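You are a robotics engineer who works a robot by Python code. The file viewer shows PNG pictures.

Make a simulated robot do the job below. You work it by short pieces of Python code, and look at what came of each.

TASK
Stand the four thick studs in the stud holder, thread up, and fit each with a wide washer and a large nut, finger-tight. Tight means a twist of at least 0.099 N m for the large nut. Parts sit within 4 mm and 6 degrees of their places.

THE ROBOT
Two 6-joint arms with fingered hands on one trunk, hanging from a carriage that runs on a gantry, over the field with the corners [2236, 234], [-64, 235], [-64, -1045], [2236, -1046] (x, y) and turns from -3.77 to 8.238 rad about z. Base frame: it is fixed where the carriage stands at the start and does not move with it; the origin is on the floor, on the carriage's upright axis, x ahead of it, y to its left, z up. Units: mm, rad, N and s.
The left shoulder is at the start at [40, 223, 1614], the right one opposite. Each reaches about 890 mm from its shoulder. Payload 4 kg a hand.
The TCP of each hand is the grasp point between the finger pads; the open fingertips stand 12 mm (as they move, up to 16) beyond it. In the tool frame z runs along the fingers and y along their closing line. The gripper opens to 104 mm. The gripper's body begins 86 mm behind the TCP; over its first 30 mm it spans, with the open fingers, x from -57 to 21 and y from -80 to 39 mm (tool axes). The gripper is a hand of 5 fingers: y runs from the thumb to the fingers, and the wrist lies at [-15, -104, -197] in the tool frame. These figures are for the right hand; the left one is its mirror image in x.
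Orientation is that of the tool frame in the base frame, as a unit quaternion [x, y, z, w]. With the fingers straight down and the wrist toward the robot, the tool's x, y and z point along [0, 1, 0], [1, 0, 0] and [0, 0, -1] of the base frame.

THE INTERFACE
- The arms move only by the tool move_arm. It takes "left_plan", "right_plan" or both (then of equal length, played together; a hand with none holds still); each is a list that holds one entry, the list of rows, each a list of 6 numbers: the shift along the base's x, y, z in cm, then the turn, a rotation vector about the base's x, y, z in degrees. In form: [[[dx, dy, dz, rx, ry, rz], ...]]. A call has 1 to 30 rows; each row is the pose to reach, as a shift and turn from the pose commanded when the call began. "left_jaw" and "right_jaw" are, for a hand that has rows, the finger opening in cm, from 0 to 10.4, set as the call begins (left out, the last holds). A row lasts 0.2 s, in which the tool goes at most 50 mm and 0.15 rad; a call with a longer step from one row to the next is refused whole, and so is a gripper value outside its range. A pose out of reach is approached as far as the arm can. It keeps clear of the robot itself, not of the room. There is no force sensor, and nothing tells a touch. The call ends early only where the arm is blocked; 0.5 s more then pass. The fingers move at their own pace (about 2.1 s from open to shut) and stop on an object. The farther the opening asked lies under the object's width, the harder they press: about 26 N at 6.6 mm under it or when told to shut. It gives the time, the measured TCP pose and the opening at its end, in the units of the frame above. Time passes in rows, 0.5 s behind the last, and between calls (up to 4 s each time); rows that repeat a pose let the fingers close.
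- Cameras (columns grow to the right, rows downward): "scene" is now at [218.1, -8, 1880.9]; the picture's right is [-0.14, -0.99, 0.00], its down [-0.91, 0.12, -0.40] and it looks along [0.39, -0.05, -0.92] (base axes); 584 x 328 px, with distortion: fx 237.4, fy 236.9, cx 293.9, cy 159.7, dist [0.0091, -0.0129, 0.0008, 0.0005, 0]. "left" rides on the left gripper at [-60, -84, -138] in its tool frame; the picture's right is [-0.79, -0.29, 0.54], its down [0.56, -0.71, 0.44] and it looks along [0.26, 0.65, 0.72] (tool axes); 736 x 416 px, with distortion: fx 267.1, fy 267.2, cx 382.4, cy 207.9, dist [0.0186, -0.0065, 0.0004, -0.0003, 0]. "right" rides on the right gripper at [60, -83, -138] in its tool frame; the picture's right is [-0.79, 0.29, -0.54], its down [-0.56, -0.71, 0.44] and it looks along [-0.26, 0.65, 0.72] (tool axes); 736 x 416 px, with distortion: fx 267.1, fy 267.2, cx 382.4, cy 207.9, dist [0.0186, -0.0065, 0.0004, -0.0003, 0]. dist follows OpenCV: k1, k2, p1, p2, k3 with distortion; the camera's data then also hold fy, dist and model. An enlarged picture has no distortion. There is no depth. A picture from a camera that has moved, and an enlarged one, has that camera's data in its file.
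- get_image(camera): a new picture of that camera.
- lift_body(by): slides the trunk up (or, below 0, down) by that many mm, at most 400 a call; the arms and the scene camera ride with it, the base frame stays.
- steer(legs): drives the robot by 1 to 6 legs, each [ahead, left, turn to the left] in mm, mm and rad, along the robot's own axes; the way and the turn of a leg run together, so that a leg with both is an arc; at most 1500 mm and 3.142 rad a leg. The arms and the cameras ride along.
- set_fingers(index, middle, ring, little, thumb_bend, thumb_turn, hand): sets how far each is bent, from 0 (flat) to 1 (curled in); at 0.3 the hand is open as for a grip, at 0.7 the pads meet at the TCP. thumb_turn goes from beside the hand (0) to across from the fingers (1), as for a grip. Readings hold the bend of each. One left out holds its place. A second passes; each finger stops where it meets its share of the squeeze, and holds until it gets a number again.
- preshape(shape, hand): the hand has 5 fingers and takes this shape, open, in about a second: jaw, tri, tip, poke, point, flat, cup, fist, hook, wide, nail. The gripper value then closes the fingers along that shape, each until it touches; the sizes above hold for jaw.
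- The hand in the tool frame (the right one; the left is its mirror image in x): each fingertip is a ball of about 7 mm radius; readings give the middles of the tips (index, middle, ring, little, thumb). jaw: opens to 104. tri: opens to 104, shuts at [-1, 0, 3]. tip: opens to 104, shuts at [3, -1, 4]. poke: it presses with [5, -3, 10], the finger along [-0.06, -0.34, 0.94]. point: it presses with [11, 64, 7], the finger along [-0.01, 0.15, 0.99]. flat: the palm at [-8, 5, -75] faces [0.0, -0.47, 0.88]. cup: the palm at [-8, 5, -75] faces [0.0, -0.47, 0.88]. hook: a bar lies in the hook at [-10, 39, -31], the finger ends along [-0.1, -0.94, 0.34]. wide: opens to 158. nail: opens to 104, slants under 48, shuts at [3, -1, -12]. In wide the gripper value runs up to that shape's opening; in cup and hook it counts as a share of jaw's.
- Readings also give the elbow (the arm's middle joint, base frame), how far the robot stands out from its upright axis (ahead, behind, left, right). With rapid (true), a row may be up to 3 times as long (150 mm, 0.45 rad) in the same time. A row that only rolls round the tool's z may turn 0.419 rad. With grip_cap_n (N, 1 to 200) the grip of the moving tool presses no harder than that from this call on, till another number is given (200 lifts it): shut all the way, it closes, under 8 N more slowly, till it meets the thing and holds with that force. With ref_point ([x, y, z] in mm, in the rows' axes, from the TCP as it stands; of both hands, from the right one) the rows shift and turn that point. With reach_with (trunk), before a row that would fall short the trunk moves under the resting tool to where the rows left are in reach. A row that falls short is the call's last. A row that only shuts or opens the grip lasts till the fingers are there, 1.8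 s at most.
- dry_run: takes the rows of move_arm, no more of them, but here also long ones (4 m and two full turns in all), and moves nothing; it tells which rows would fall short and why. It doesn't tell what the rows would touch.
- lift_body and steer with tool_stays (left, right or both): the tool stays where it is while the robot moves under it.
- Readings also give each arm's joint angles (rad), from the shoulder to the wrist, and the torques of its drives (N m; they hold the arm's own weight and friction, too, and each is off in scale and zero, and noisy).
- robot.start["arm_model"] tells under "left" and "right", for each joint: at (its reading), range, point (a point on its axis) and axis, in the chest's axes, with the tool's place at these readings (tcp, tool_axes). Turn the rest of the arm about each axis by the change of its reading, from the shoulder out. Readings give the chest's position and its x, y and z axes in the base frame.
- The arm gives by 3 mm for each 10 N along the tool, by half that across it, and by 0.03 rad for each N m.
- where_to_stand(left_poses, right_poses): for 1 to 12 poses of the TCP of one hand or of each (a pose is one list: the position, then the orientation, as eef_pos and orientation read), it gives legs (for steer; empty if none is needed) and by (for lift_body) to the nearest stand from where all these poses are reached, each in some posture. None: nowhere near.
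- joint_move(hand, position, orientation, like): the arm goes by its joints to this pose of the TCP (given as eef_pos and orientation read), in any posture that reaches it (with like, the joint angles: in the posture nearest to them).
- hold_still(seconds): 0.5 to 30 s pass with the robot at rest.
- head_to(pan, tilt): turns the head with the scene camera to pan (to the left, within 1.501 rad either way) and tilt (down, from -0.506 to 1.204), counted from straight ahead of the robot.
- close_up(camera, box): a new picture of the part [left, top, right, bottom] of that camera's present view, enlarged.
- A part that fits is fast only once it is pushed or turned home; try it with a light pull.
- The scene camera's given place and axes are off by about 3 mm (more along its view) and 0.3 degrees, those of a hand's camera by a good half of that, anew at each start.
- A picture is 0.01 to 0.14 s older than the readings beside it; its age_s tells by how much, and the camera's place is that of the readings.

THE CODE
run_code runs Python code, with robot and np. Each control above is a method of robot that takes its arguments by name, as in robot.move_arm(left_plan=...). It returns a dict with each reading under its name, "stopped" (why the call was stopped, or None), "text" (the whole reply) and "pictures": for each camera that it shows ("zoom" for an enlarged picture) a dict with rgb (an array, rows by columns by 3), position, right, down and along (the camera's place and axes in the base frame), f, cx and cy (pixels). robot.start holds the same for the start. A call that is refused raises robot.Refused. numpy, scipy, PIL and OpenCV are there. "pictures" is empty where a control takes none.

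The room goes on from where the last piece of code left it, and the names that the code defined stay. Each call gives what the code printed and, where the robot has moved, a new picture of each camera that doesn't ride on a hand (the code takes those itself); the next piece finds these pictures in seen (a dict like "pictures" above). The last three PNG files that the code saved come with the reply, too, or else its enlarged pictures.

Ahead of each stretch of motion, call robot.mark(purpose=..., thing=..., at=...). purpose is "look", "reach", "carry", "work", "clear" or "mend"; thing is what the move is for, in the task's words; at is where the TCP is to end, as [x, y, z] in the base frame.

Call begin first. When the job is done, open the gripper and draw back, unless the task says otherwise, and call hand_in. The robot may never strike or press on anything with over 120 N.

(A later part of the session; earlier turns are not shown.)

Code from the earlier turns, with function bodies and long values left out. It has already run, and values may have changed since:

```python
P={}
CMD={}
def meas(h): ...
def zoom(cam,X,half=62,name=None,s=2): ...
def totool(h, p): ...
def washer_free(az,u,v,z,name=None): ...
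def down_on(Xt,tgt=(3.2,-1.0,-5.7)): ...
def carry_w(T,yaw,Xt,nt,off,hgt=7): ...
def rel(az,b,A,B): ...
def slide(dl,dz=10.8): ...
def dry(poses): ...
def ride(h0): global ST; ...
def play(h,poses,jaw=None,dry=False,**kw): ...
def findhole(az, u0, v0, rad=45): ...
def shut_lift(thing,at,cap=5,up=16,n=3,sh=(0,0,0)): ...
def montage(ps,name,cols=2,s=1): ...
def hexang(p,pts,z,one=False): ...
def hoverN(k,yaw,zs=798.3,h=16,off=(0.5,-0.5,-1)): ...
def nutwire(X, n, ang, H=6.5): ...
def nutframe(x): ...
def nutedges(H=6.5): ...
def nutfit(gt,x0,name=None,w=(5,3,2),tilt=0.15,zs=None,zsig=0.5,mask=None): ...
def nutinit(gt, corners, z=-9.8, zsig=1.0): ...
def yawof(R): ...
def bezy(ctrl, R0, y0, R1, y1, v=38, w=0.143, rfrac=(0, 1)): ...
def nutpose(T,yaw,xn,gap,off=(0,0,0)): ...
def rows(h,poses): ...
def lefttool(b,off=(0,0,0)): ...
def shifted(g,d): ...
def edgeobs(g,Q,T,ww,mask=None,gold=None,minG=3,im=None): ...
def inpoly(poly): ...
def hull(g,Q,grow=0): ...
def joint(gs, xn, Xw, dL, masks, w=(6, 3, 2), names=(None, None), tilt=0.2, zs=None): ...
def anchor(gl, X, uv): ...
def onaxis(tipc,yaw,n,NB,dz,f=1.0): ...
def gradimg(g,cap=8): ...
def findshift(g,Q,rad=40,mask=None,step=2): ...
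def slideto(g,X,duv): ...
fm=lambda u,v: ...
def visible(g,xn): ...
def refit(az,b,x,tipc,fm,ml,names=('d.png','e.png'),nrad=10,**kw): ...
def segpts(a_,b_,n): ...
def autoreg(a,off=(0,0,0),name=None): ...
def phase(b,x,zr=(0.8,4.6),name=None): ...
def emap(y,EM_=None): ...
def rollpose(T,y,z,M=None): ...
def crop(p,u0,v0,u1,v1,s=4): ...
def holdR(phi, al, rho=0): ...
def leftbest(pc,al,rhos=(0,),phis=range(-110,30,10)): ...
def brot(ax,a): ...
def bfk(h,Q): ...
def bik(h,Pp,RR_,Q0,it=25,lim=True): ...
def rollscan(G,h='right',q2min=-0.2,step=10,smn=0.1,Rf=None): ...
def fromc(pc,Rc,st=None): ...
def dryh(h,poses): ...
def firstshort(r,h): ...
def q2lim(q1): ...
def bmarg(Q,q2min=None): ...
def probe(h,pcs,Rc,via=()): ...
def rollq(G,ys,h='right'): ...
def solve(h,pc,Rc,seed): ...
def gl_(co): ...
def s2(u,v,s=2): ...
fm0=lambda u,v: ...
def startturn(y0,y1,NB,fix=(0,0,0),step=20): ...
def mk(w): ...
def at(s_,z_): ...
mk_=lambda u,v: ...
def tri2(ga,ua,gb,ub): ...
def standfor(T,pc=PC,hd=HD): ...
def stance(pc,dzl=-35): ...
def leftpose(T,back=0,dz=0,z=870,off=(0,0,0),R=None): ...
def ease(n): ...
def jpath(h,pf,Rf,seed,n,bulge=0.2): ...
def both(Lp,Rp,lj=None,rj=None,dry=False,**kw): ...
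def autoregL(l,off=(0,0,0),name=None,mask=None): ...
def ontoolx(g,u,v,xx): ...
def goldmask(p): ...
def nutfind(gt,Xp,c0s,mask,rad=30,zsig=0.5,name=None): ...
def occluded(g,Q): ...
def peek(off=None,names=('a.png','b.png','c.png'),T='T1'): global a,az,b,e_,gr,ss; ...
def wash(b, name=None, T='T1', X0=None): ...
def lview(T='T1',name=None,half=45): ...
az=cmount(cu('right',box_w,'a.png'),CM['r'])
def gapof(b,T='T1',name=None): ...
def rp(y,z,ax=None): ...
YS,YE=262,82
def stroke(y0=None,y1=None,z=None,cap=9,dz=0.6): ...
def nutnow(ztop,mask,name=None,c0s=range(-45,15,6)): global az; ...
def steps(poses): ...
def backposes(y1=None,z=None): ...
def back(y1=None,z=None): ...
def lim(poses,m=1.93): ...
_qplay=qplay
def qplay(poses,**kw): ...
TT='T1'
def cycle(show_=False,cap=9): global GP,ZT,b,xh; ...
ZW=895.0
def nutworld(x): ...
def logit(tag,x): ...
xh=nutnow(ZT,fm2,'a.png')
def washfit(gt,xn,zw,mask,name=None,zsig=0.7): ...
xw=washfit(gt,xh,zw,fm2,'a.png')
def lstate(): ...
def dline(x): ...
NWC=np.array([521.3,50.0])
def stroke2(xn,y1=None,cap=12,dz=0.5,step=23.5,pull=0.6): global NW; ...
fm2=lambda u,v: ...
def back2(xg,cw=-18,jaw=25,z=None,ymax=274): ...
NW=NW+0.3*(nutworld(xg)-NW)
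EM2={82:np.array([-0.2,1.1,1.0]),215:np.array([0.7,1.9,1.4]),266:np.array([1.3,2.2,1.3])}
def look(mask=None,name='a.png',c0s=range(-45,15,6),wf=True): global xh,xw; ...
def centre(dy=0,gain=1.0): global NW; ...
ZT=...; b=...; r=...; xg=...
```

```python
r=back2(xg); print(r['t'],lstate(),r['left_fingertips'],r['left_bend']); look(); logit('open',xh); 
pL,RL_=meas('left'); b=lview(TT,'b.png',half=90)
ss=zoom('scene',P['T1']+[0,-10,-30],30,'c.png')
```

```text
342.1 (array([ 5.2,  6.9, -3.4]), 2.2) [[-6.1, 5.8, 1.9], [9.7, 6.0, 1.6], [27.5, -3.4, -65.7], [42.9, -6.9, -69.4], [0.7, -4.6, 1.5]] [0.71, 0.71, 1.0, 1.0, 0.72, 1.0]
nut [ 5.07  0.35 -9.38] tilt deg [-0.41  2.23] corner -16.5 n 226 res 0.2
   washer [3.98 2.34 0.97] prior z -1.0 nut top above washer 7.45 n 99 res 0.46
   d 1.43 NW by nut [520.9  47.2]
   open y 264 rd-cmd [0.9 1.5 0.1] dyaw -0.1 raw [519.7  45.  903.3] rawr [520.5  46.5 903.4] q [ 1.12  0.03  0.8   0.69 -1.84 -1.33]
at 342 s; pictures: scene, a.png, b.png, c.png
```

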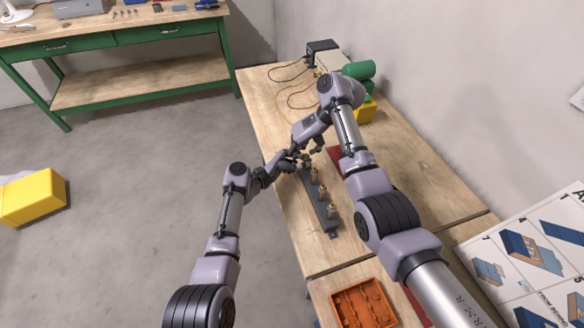

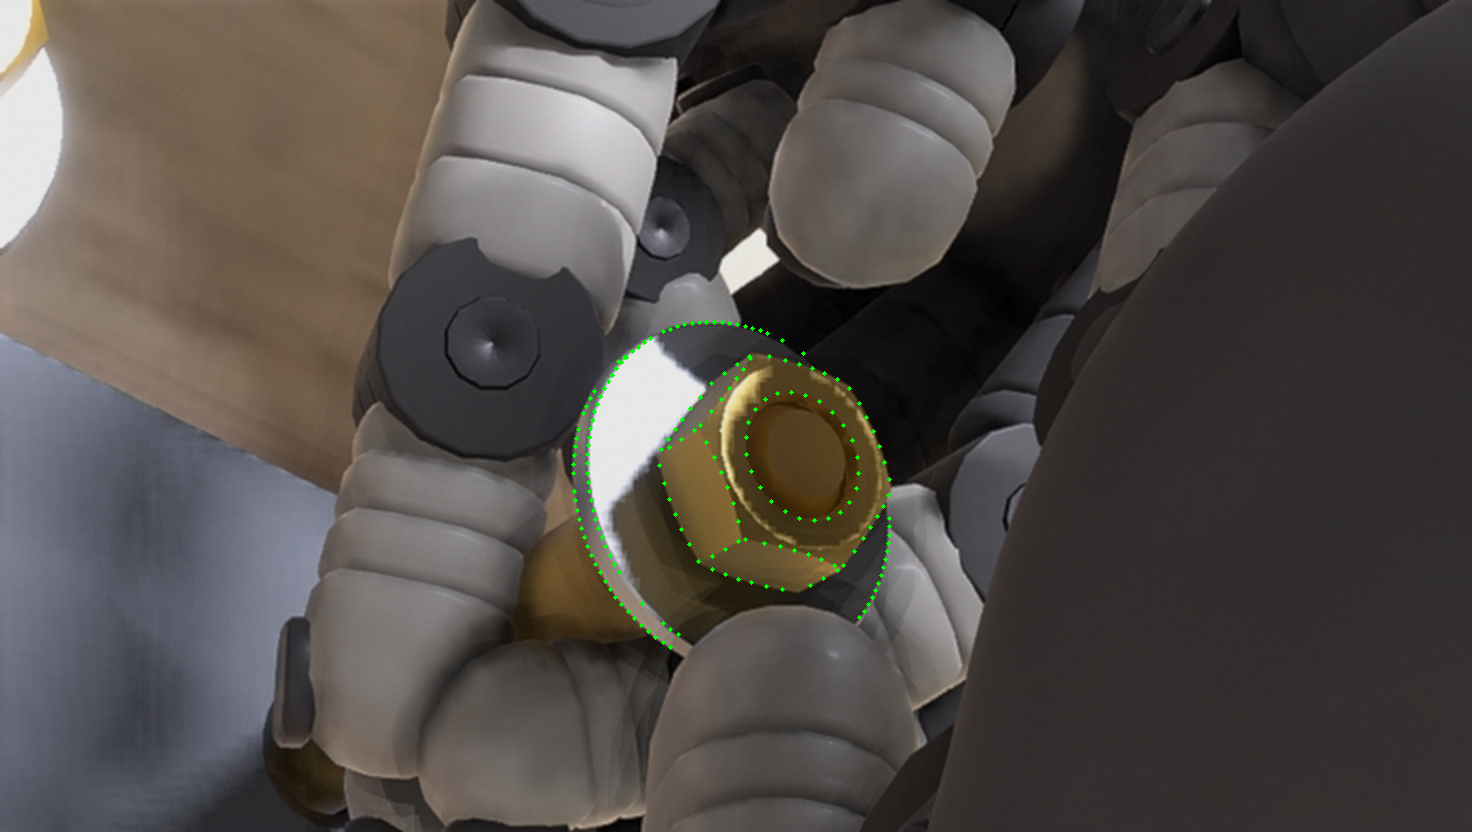

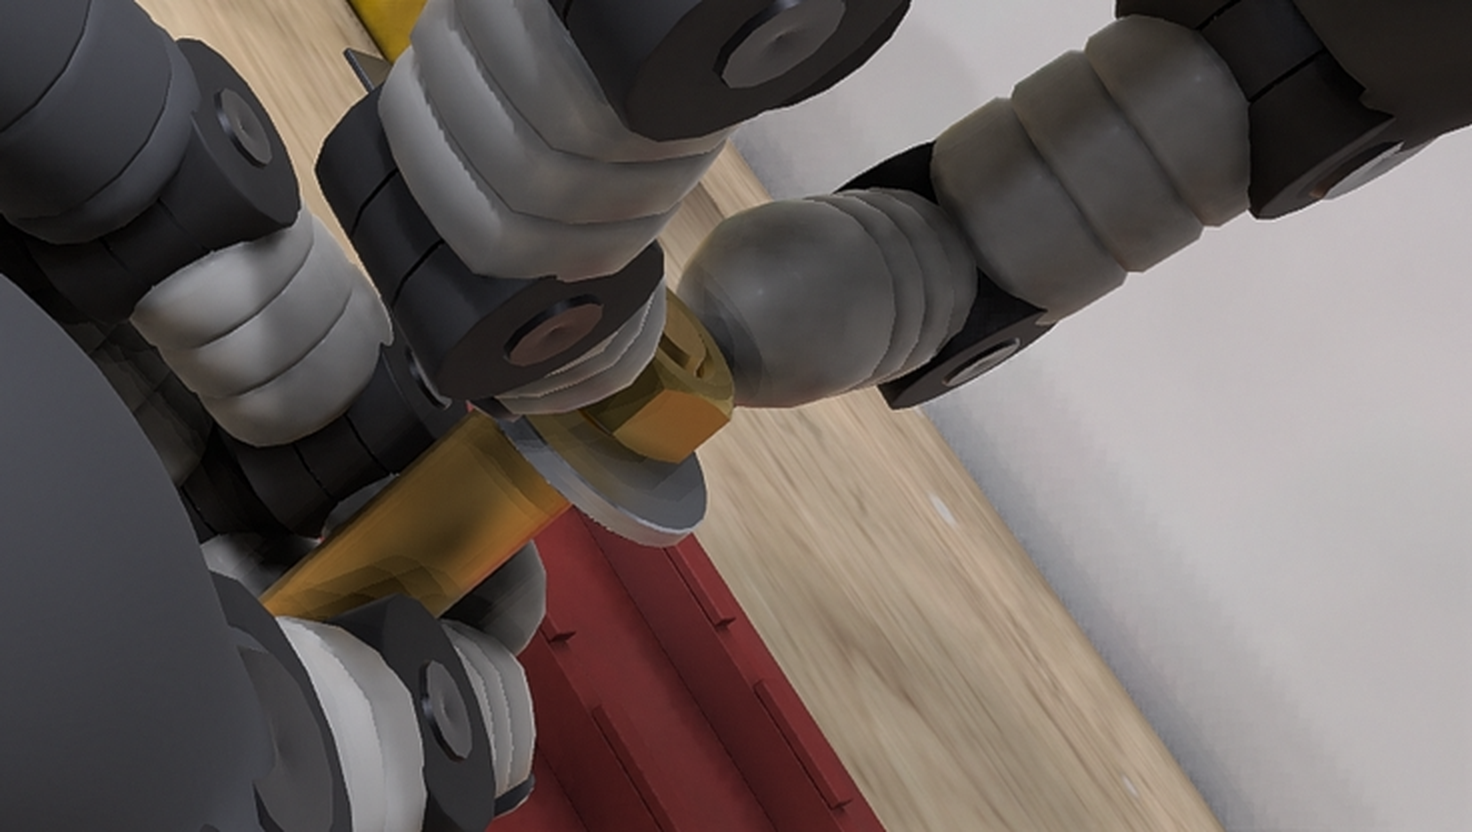

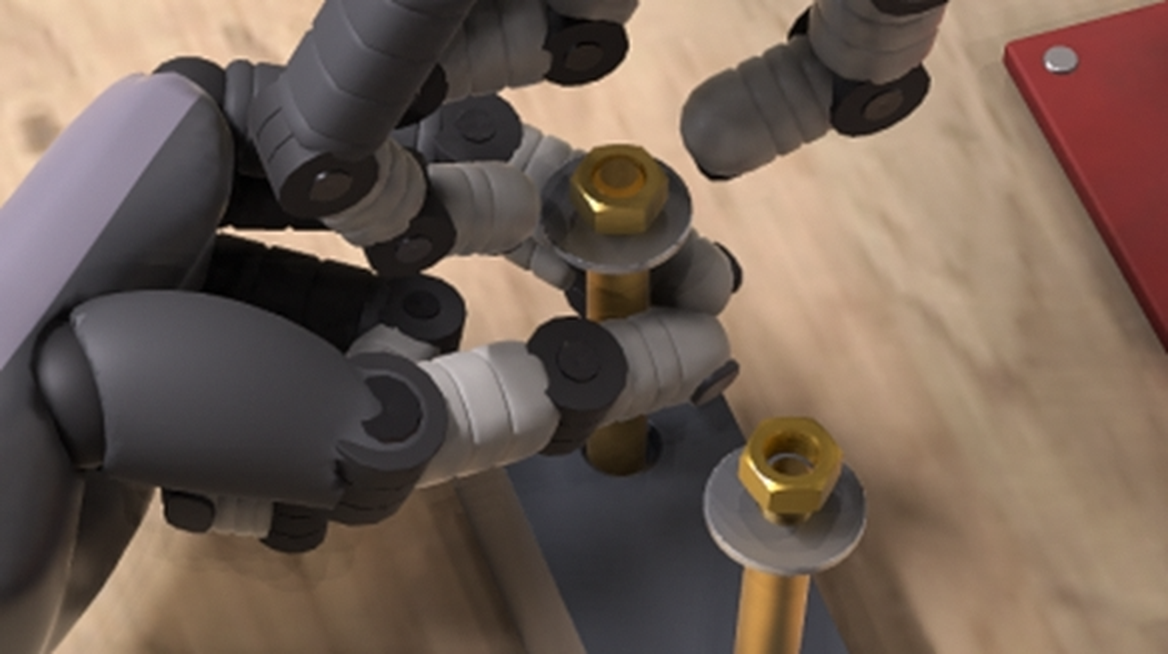

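```python
r=stroke2(np.array([4.6,-0.6]),80,cap=10,pull=0,dz=0.6); ZT-=0.62; print(r['t'],r['right_gripper_width'],lstate(),r['right_fingertips'][0],r['right_fingertips'][4])
xg=nutnow(ZT,fm,'a.png',c0s=range(-46,10,6)); print('d',dline(xg),NW,nutworld(xg)); logit('shut',xg); b=lview(TT,'b.png')
```

```text
Traceback (most recent call last):
  File "code283", line 1, in <module>
    r=stroke2(np.array([4.6,-0.6]),80,cap=10,pull=0,dz=0.6); ZT-=0.62; print(r['t'],r['right_gripper_width'],lstate(),r['right_fingertips'][0],r['right_fingertips'][4])
  File "code279", line 8, in stroke2
    return qplay(poses,jaw=0,grip_cap_n=cap)
  File "code262", line 9, in qplay
    def qplay(poses,**kw): return _qplay(lim(poses),**kw)
                                  ~~~~~~^^^^^^^^^^^^^^^^^
  File "code260", line 16, in qplay
    r=upd(robot.move_arm(**a_,**kw)); CMD['right']=poses[-1]
          ~~~~~~~~~~~~~~^^^^^^^^^^^
Refused: row 3 steps farther than a row can; nothing moved
at 342 s; pictures: scene
```

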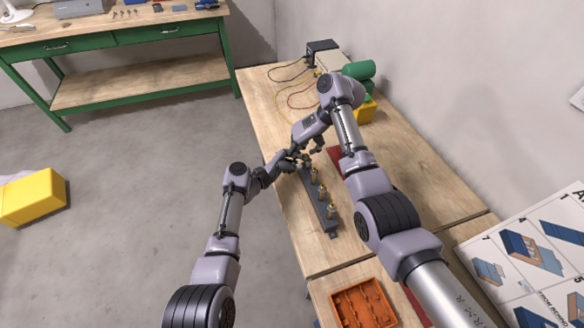

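```python
def qplay(poses,**kw): return _qplay(lim(poses,1.8),**kw)
r=stroke2(np.array([4.6,-0.6]),80,cap=10,pull=0,dz=0.6,step=21); ZT-=0.62; print(r['t'],r['right_gripper_width'],lstate(),r['right_fingertips'][0],r['right_fingertips'][4])
xg=nutnow(ZT,fm,'a.png',c0s=range(-46,10,6)); print('d',dline(xg),NW,nutworld(xg)); logit('shut',xg); b=lview(TT,'b.png')
```

```text
345.4 7.5 (array([ 5.5,  6.8, -3.6]), 1.8) [7.6, 9.6, -12.2] [-0.1, -12.8, -13.2]
nut [ 5.65 -0.93 -7.96] tilt deg [0.  1.9] corner -19.1 n 104 res 0.34
d 2.3294975712625803 [520.56  48.17] [519.47  48.02]
   shut y 80 rd-cmd [-0.2  3.1  2.8] dyaw -0.3 raw [519.7  46.9 901.6] rawr [519.5  50.  904.4] q [ 1.1  -0.32  0.57 -0.78 -1.9   1.82]
at 345 s; pictures: scene, a.png, b.png
```

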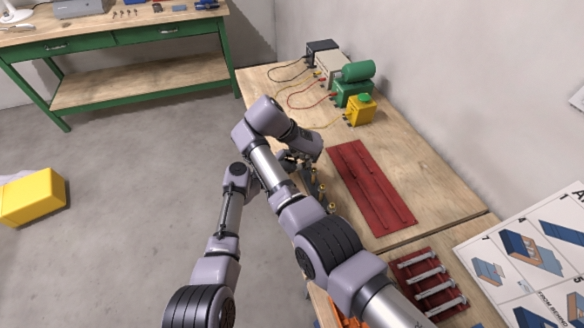

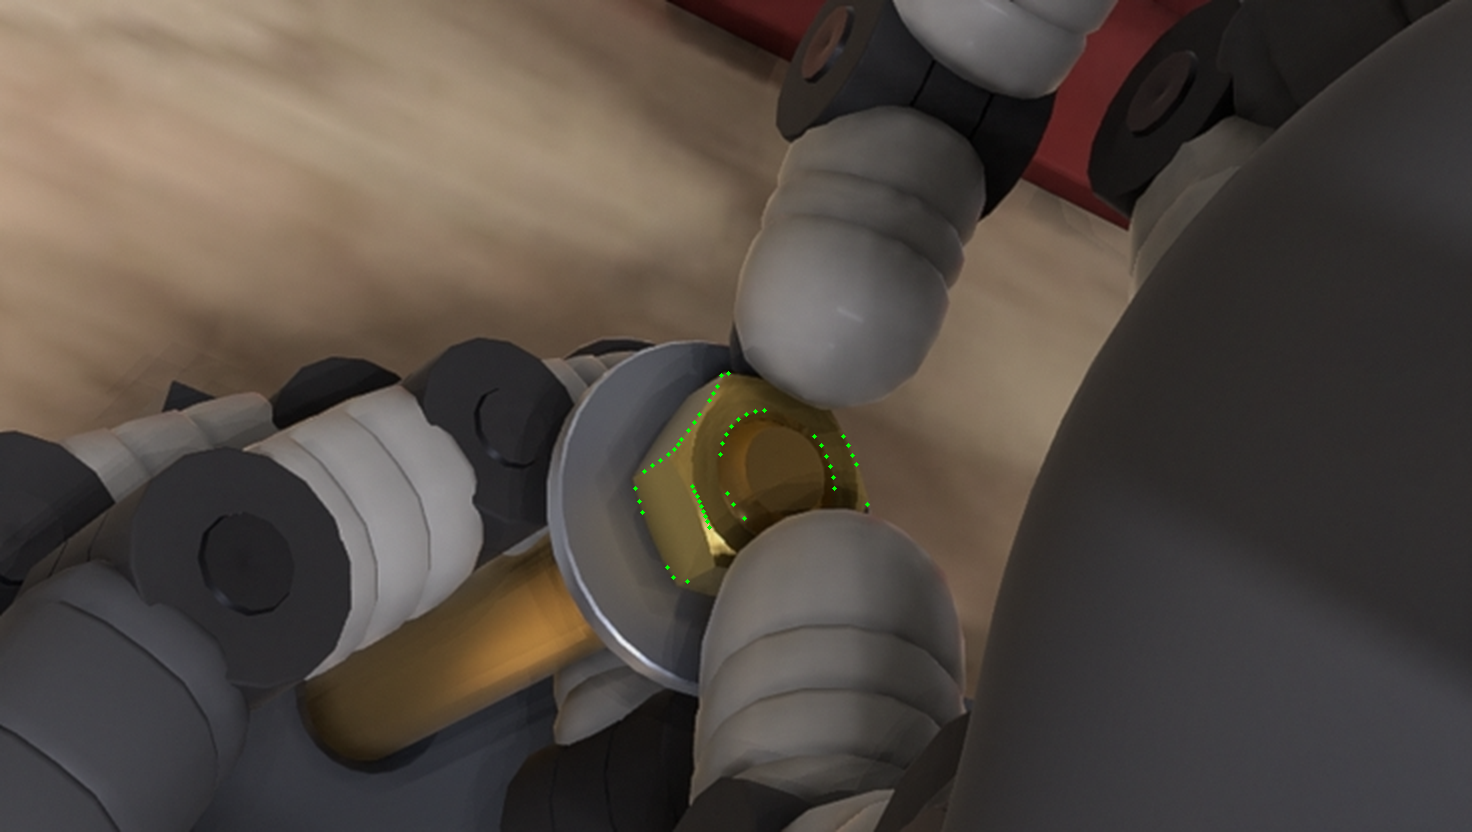

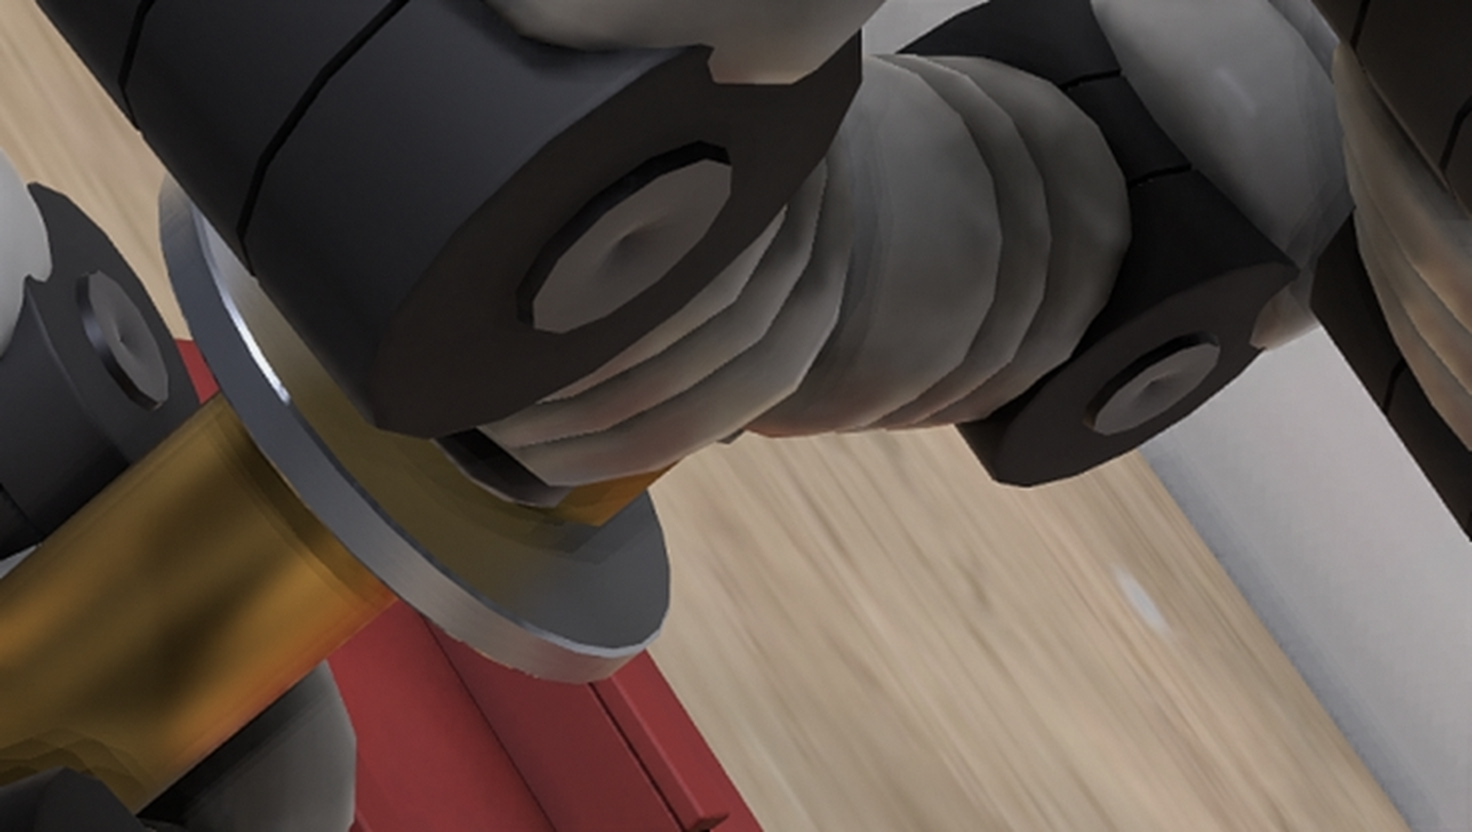

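```python
NW=np.array([520.0,47.8])
def back1(y1=215,z=None,jaw=25):
    z=z or ZW; p0,R0=CMD['right']; y0=yawof(R0)%360; n=int(np.ceil((y1-y0)/23)); z0=p0[2]+emap(y0,EM2)[2]
    return qplay([(p0,R0)]+[rp(y0+(y1-y0)*k/n,z0+(z+0.2-z0)*min(1,k/3)) for k in range(1,n+1)],jaw=jaw)
r=back1(); print(r['t'],lstate()); look(); logit('open',xh); b=lview(TT,'b.png',half=55)
ss=zoom('scene',P['T1']+[0,-5,-10],20,'c.png')
```

```text
348.1 (array([ 5.8,  6.7, -3.6]), 1.8)
nut [ 2.81  0.27 -8.31] tilt deg [0.77 1.58] corner -3.8 n 211 res 0.19
   washer [ 2.63  1.25 -0.28] prior z -1.0 nut top above washer 6.96 n 77 res 0.45
   d -0.72 NW by nut [518.8  47.9]
   open y 215 rd-cmd [0.9 1.4 2. ] dyaw 0.2 raw [518.1  46.  902.1] rawr [519.   47.4 904.1] q [ 0.8  -0.05  1.4   0.33 -1.65 -0.53]
at 348 s; pictures: scene, a.png, b.png, c.png
```

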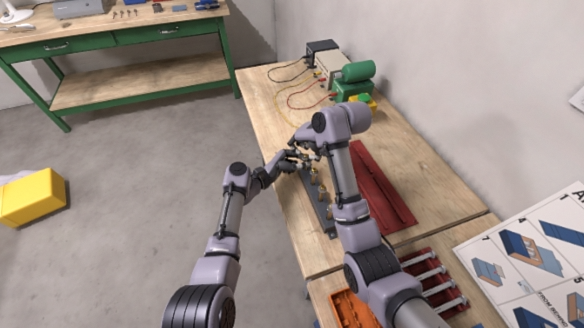

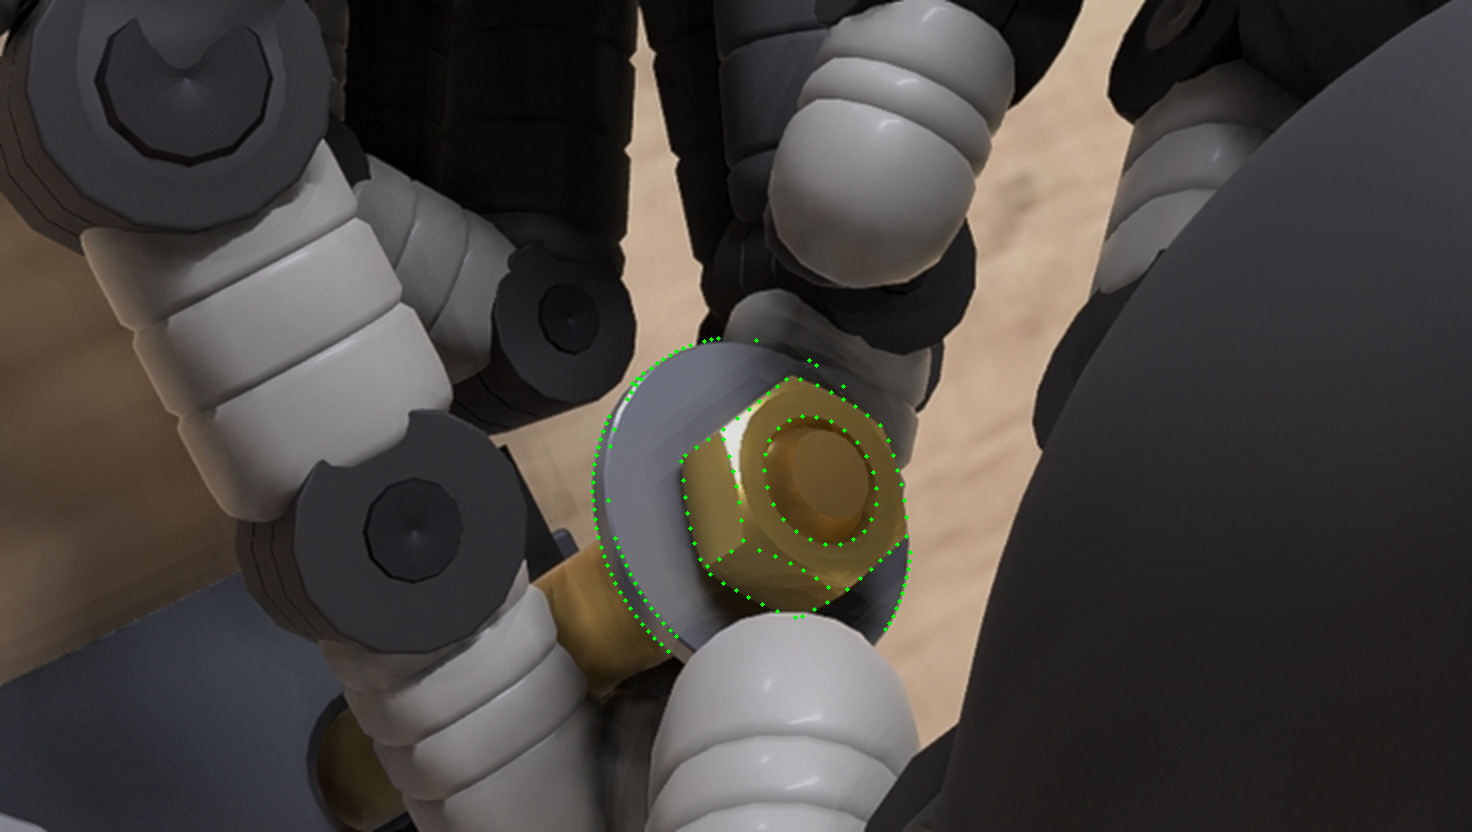

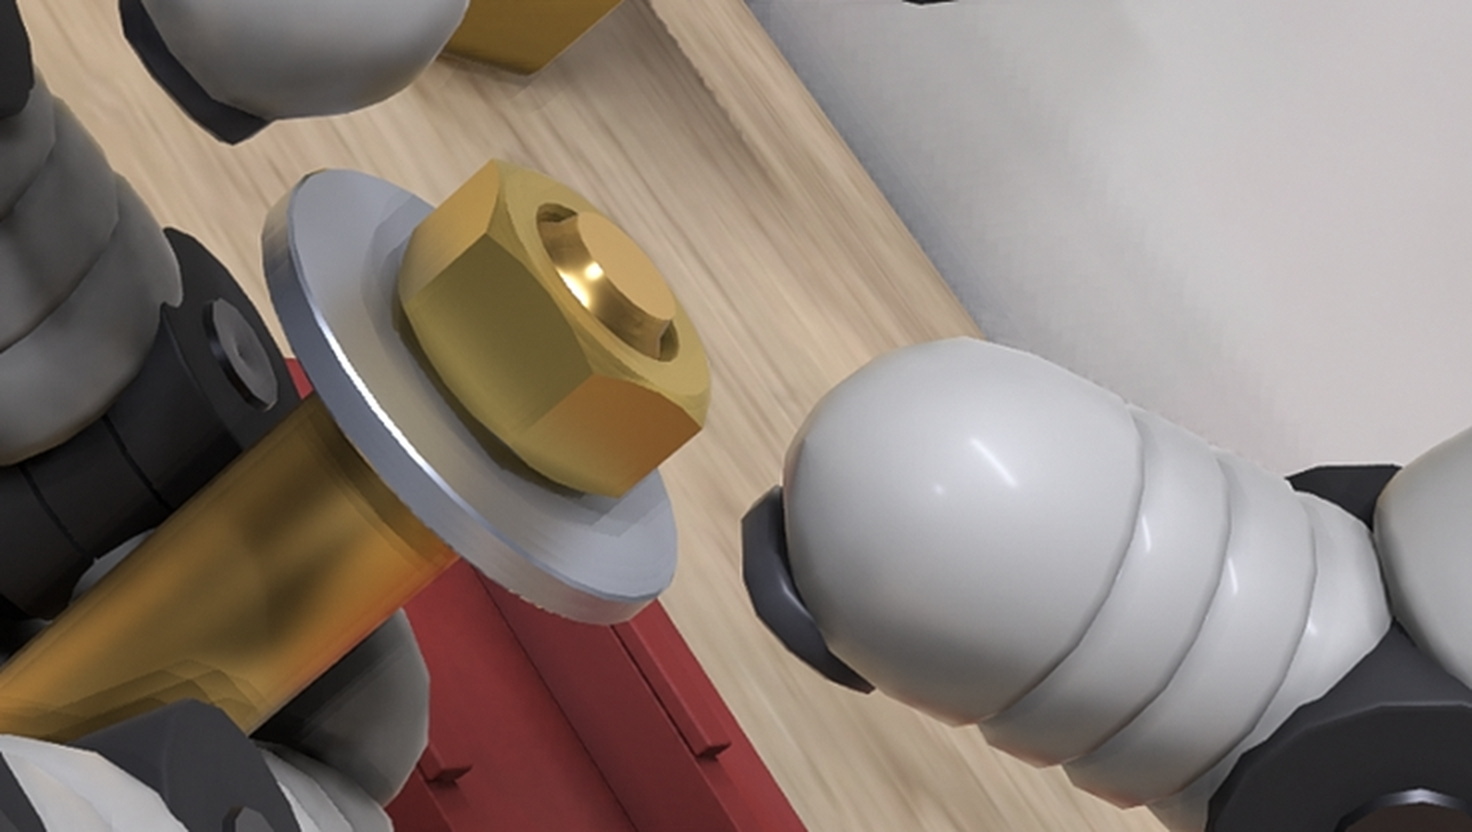

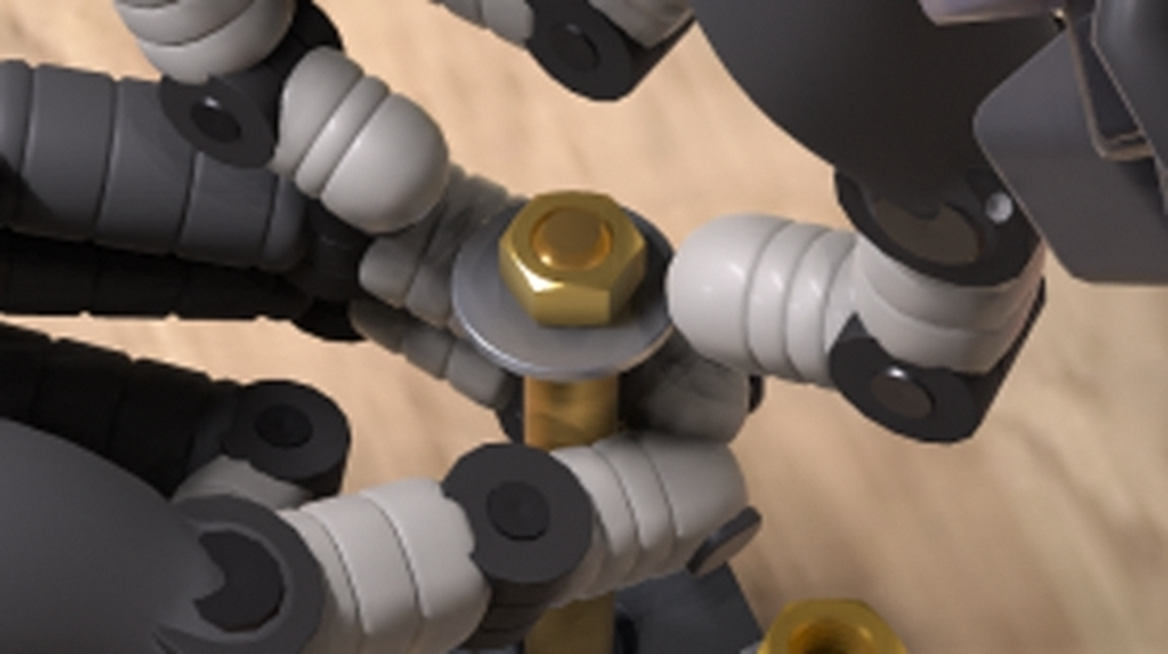

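```python
NW=np.array([518.9,47.8]); ZW=893.4
r=qplay([rp(230,894.8),rp(245,894),rp(261,ZW)],jaw=20); print(r['t'],r['right_gripper_width'],lstate())
fm3=lambda u,v:np.hypot((u-800)/138,(v-700)/130)<1.04 or np.hypot((u-860)/108,(v-235)/104)<1.03 or (v>700 and u>660)
look(fm3); logit('open',xh); ss=zoom('scene',P['T1']+[0,-5,-10],20,'c.png')
```

```text
349.3 19.1 (array([ 5.7,  6.9, -3.5]), 1.8)
nut [  5.33  -0.15 -10.66] tilt deg [0.07 1.8 ] corner -17.0 n 201 res 0.2
   washer [ 4.31  1.7  -1.3 ] prior z -2.8 nut top above washer 6.67 n 95 res 0.36
   d 1.82 NW by nut [520.5  47.1]
   open y 261 rd-cmd [ 0.9  1.1 -0.1] dyaw 0.4 raw [519.3  44.9 902.8] rawr [520.1  46.  902.7] q [ 1.1   0.02  0.85  0.68 -1.83 -1.28]
at 349 s; pictures: scene, a.png, c.png
```

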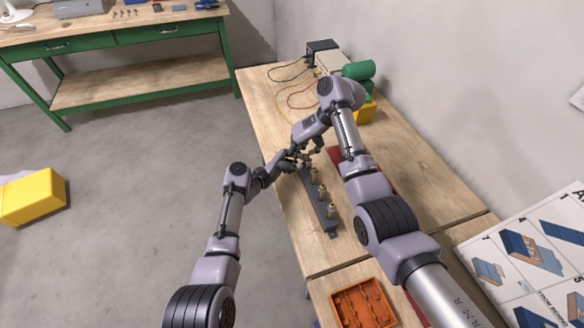

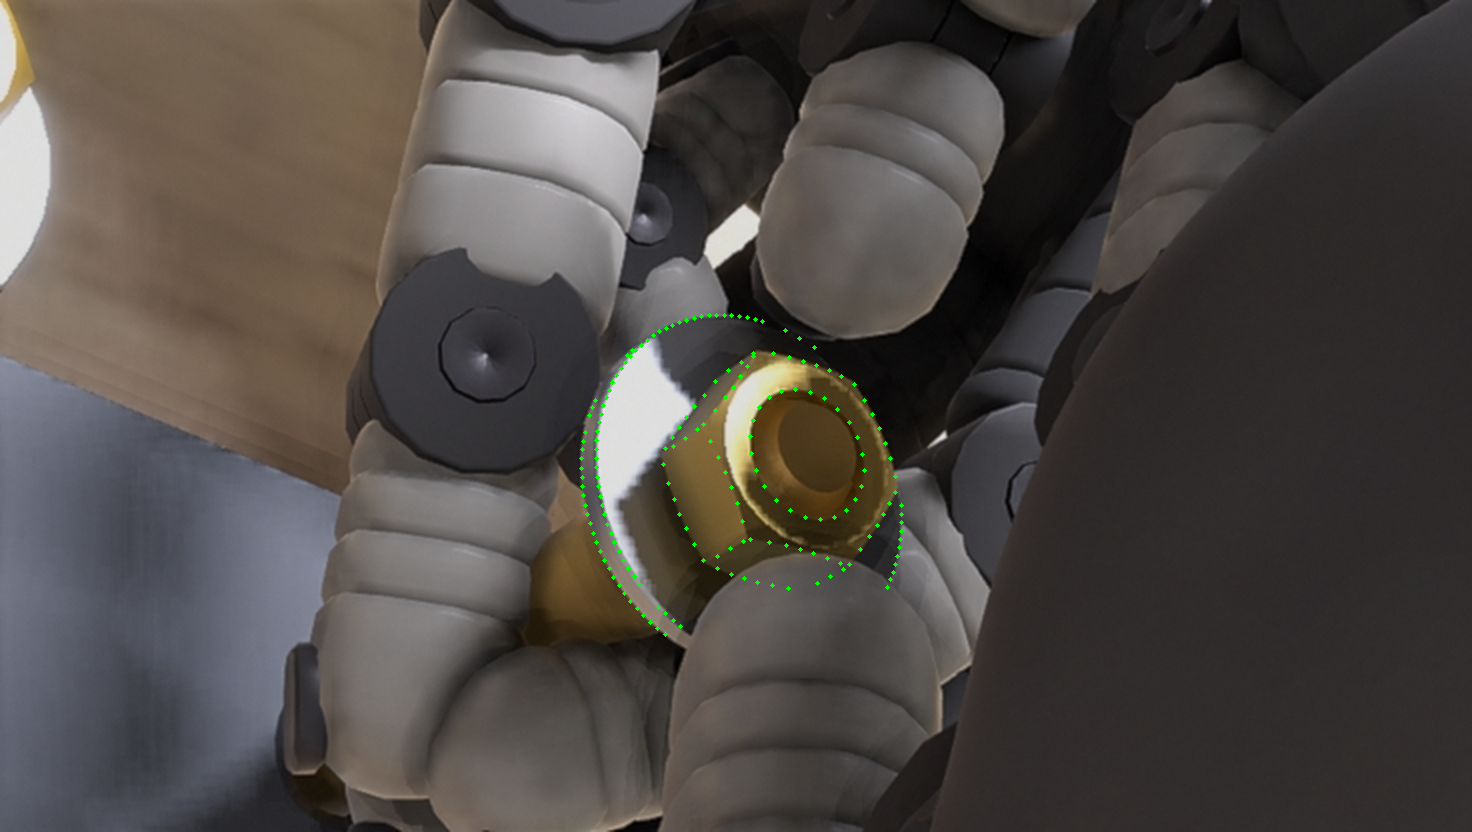

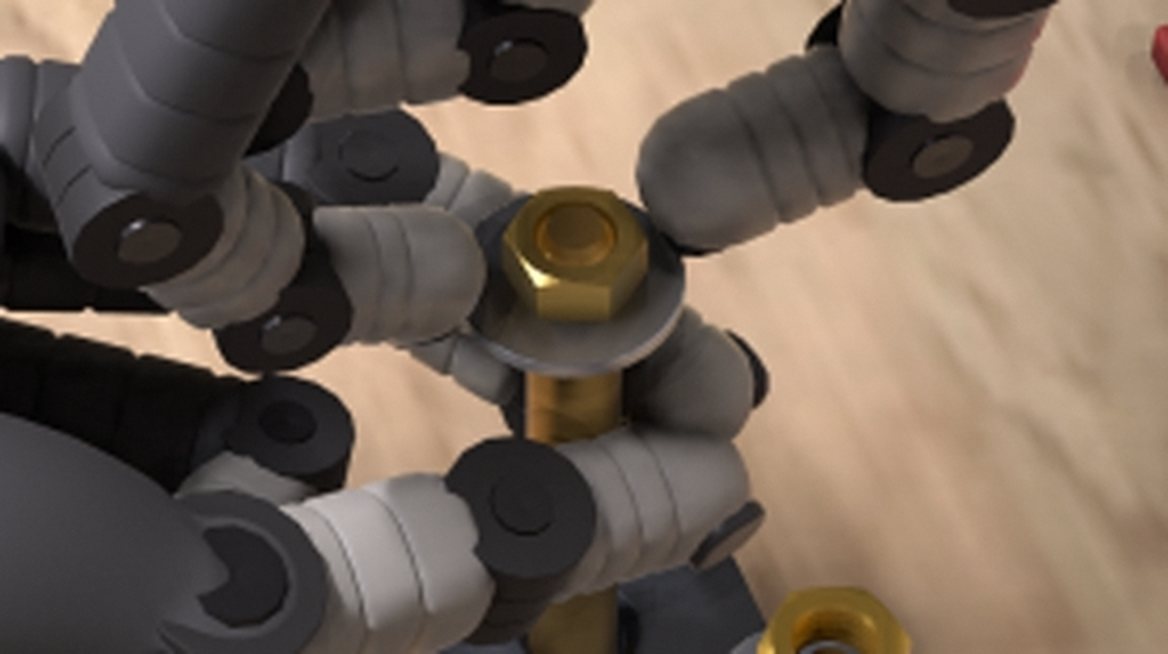

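```python
r=stroke2(np.array([4.6,-0.5]),100,cap=12,pull=0,dz=1.0,step=21); ZT=902.8; print(r['t'],r['right_gripper_width'],lstate(),r['right_fingertips'][0],r['right_fingertips'][4],r['right_joint torques'])
xg=nutnow(ZT,fm,'a.png',c0s=range(-52,10,6)); print('d',dline(xg),NW,nutworld(xg)); logit('shut',xg); b=lview(TT,'b.png',half=55)
```

```text
351.9 8.6 (array([ 4.9,  7.5, -4.1]), 1.4) [6.9, 8.9, -13.4] [-1.5, -13.0, -13.1] [14.54, -3.99, 0.1, 5.51, -0.28, 0.53, 0.04]
nut [ 5.58 -1.34 -9.65] tilt deg [-1.4 -0.8] corner -37.5 n 98 res 0.38
d 2.3688044478536874 [519.87  47.54] [519.05  46.55]
   shut y 100 rd-cmd [0.3 5.4 3.3] dyaw -0.5 raw [519.1  45.3 901. ] rawr [519.5  50.7 904.3] q [ 0.93 -0.34  0.88 -0.87 -1.77  1.41]
at 352 s; pictures: scene, a.png, b.png
```

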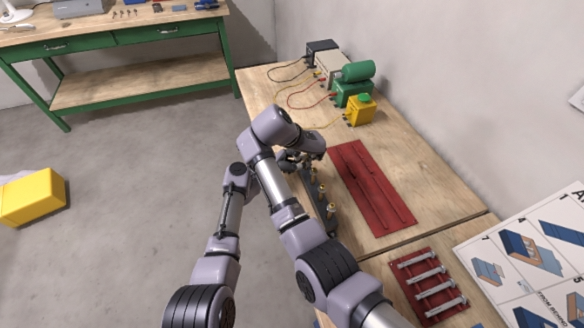

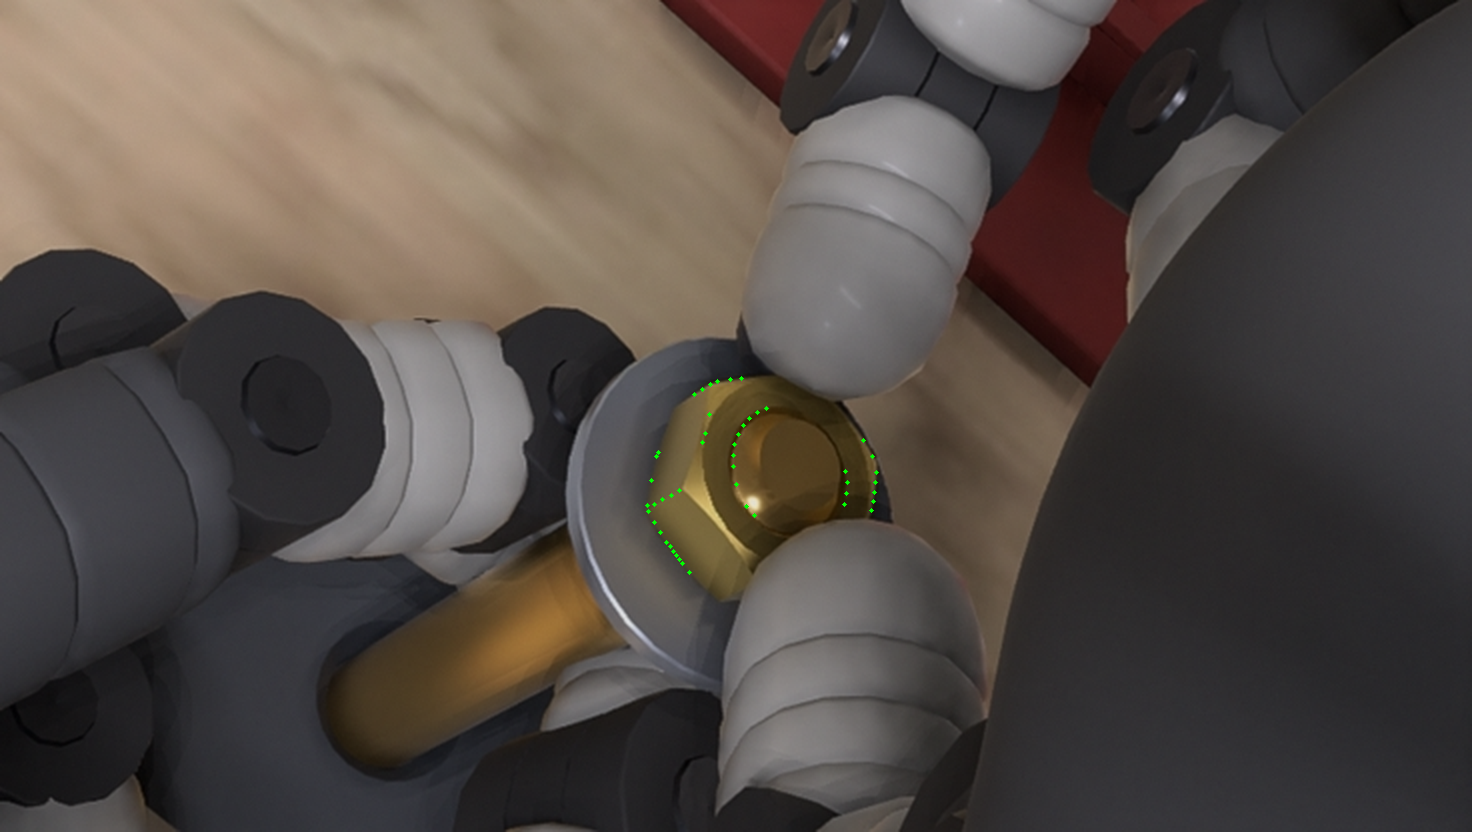

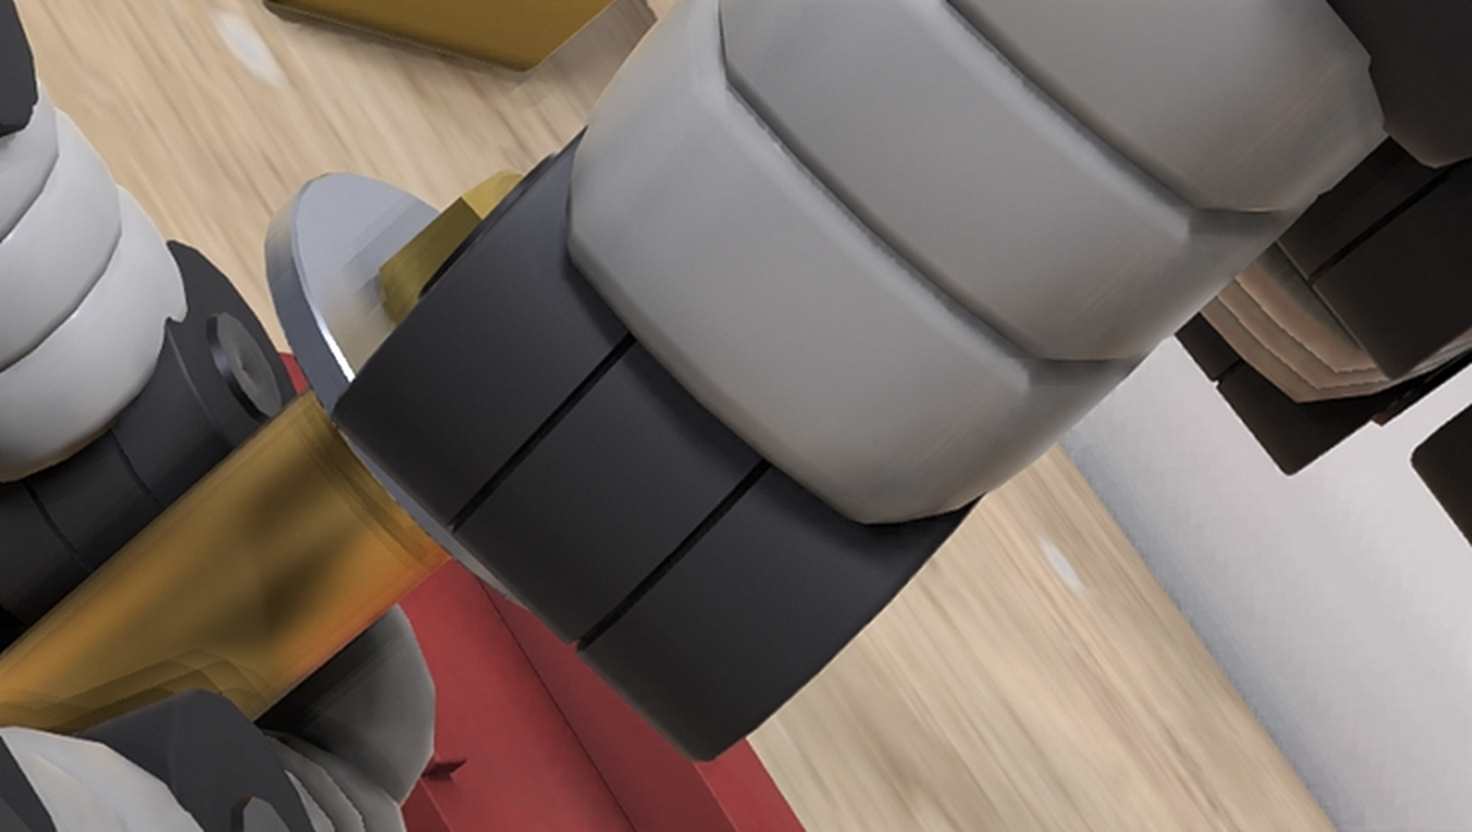

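```python
robot.mark(purpose='work',thing='large nut, finger-tight',at=[521,51,894])
def nutang(x): return (yawof(CMD['right'][1])-np.degrees(x[5]))%60
print('before',nutang(xg))
p0,R0=CMD['right']; ax=np.array([4.6,-0.5,0]); N0=NW.copy(); NW=N0+[0,0.8]
r=qplay([rp(100,891.8,ax),rp(100,891.4,ax),rp(90,891.4,ax),rp(80,891.4,ax)],jaw=0,grip_cap_n=26)
print(r['t'],r['right_gripper_width'],lstate(),r['right_fingertips'][0],r['right_fingertips'][4],r['right_joint torques'],r['left_joint torques'])
ZT=901.2; xg=nutnow(ZT,fm,'a.png',c0s=range(-58,2,6)); print('d',dline(xg),nutang(xg)); logit('shut',xg); b=lview(TT,'b.png',half=55)
```

```text
before 17.53535934478714
353.1 7.1 (array([ 4.8,  7.6, -4. ]), 1.4) [7.1, 8.9, -12.2] [-1.5, -13.0, -13.1] [15.04, -3.47, -0.03, 5.78, -0.21, 0.76, 0.09] [20.73, 2.66, -0.09, 7.58, 0.0, 0.85, 0.0]
nut [ 5.62 -1.52 -9.43] tilt deg [-1.63 -0.84] corner -37.1 n 101 res 0.39
d 2.448259473678807 57.09929117038618
   shut y 80 rd-cmd [-0.5  4.7  3.7] dyaw -0.2 raw [518.9  46.4 899.8] rawr [518.5  51.1 903.6] q [ 1.1  -0.32  0.56 -0.78 -1.89  1.82]
at 353 s; pictures: scene, a.png, b.png
```

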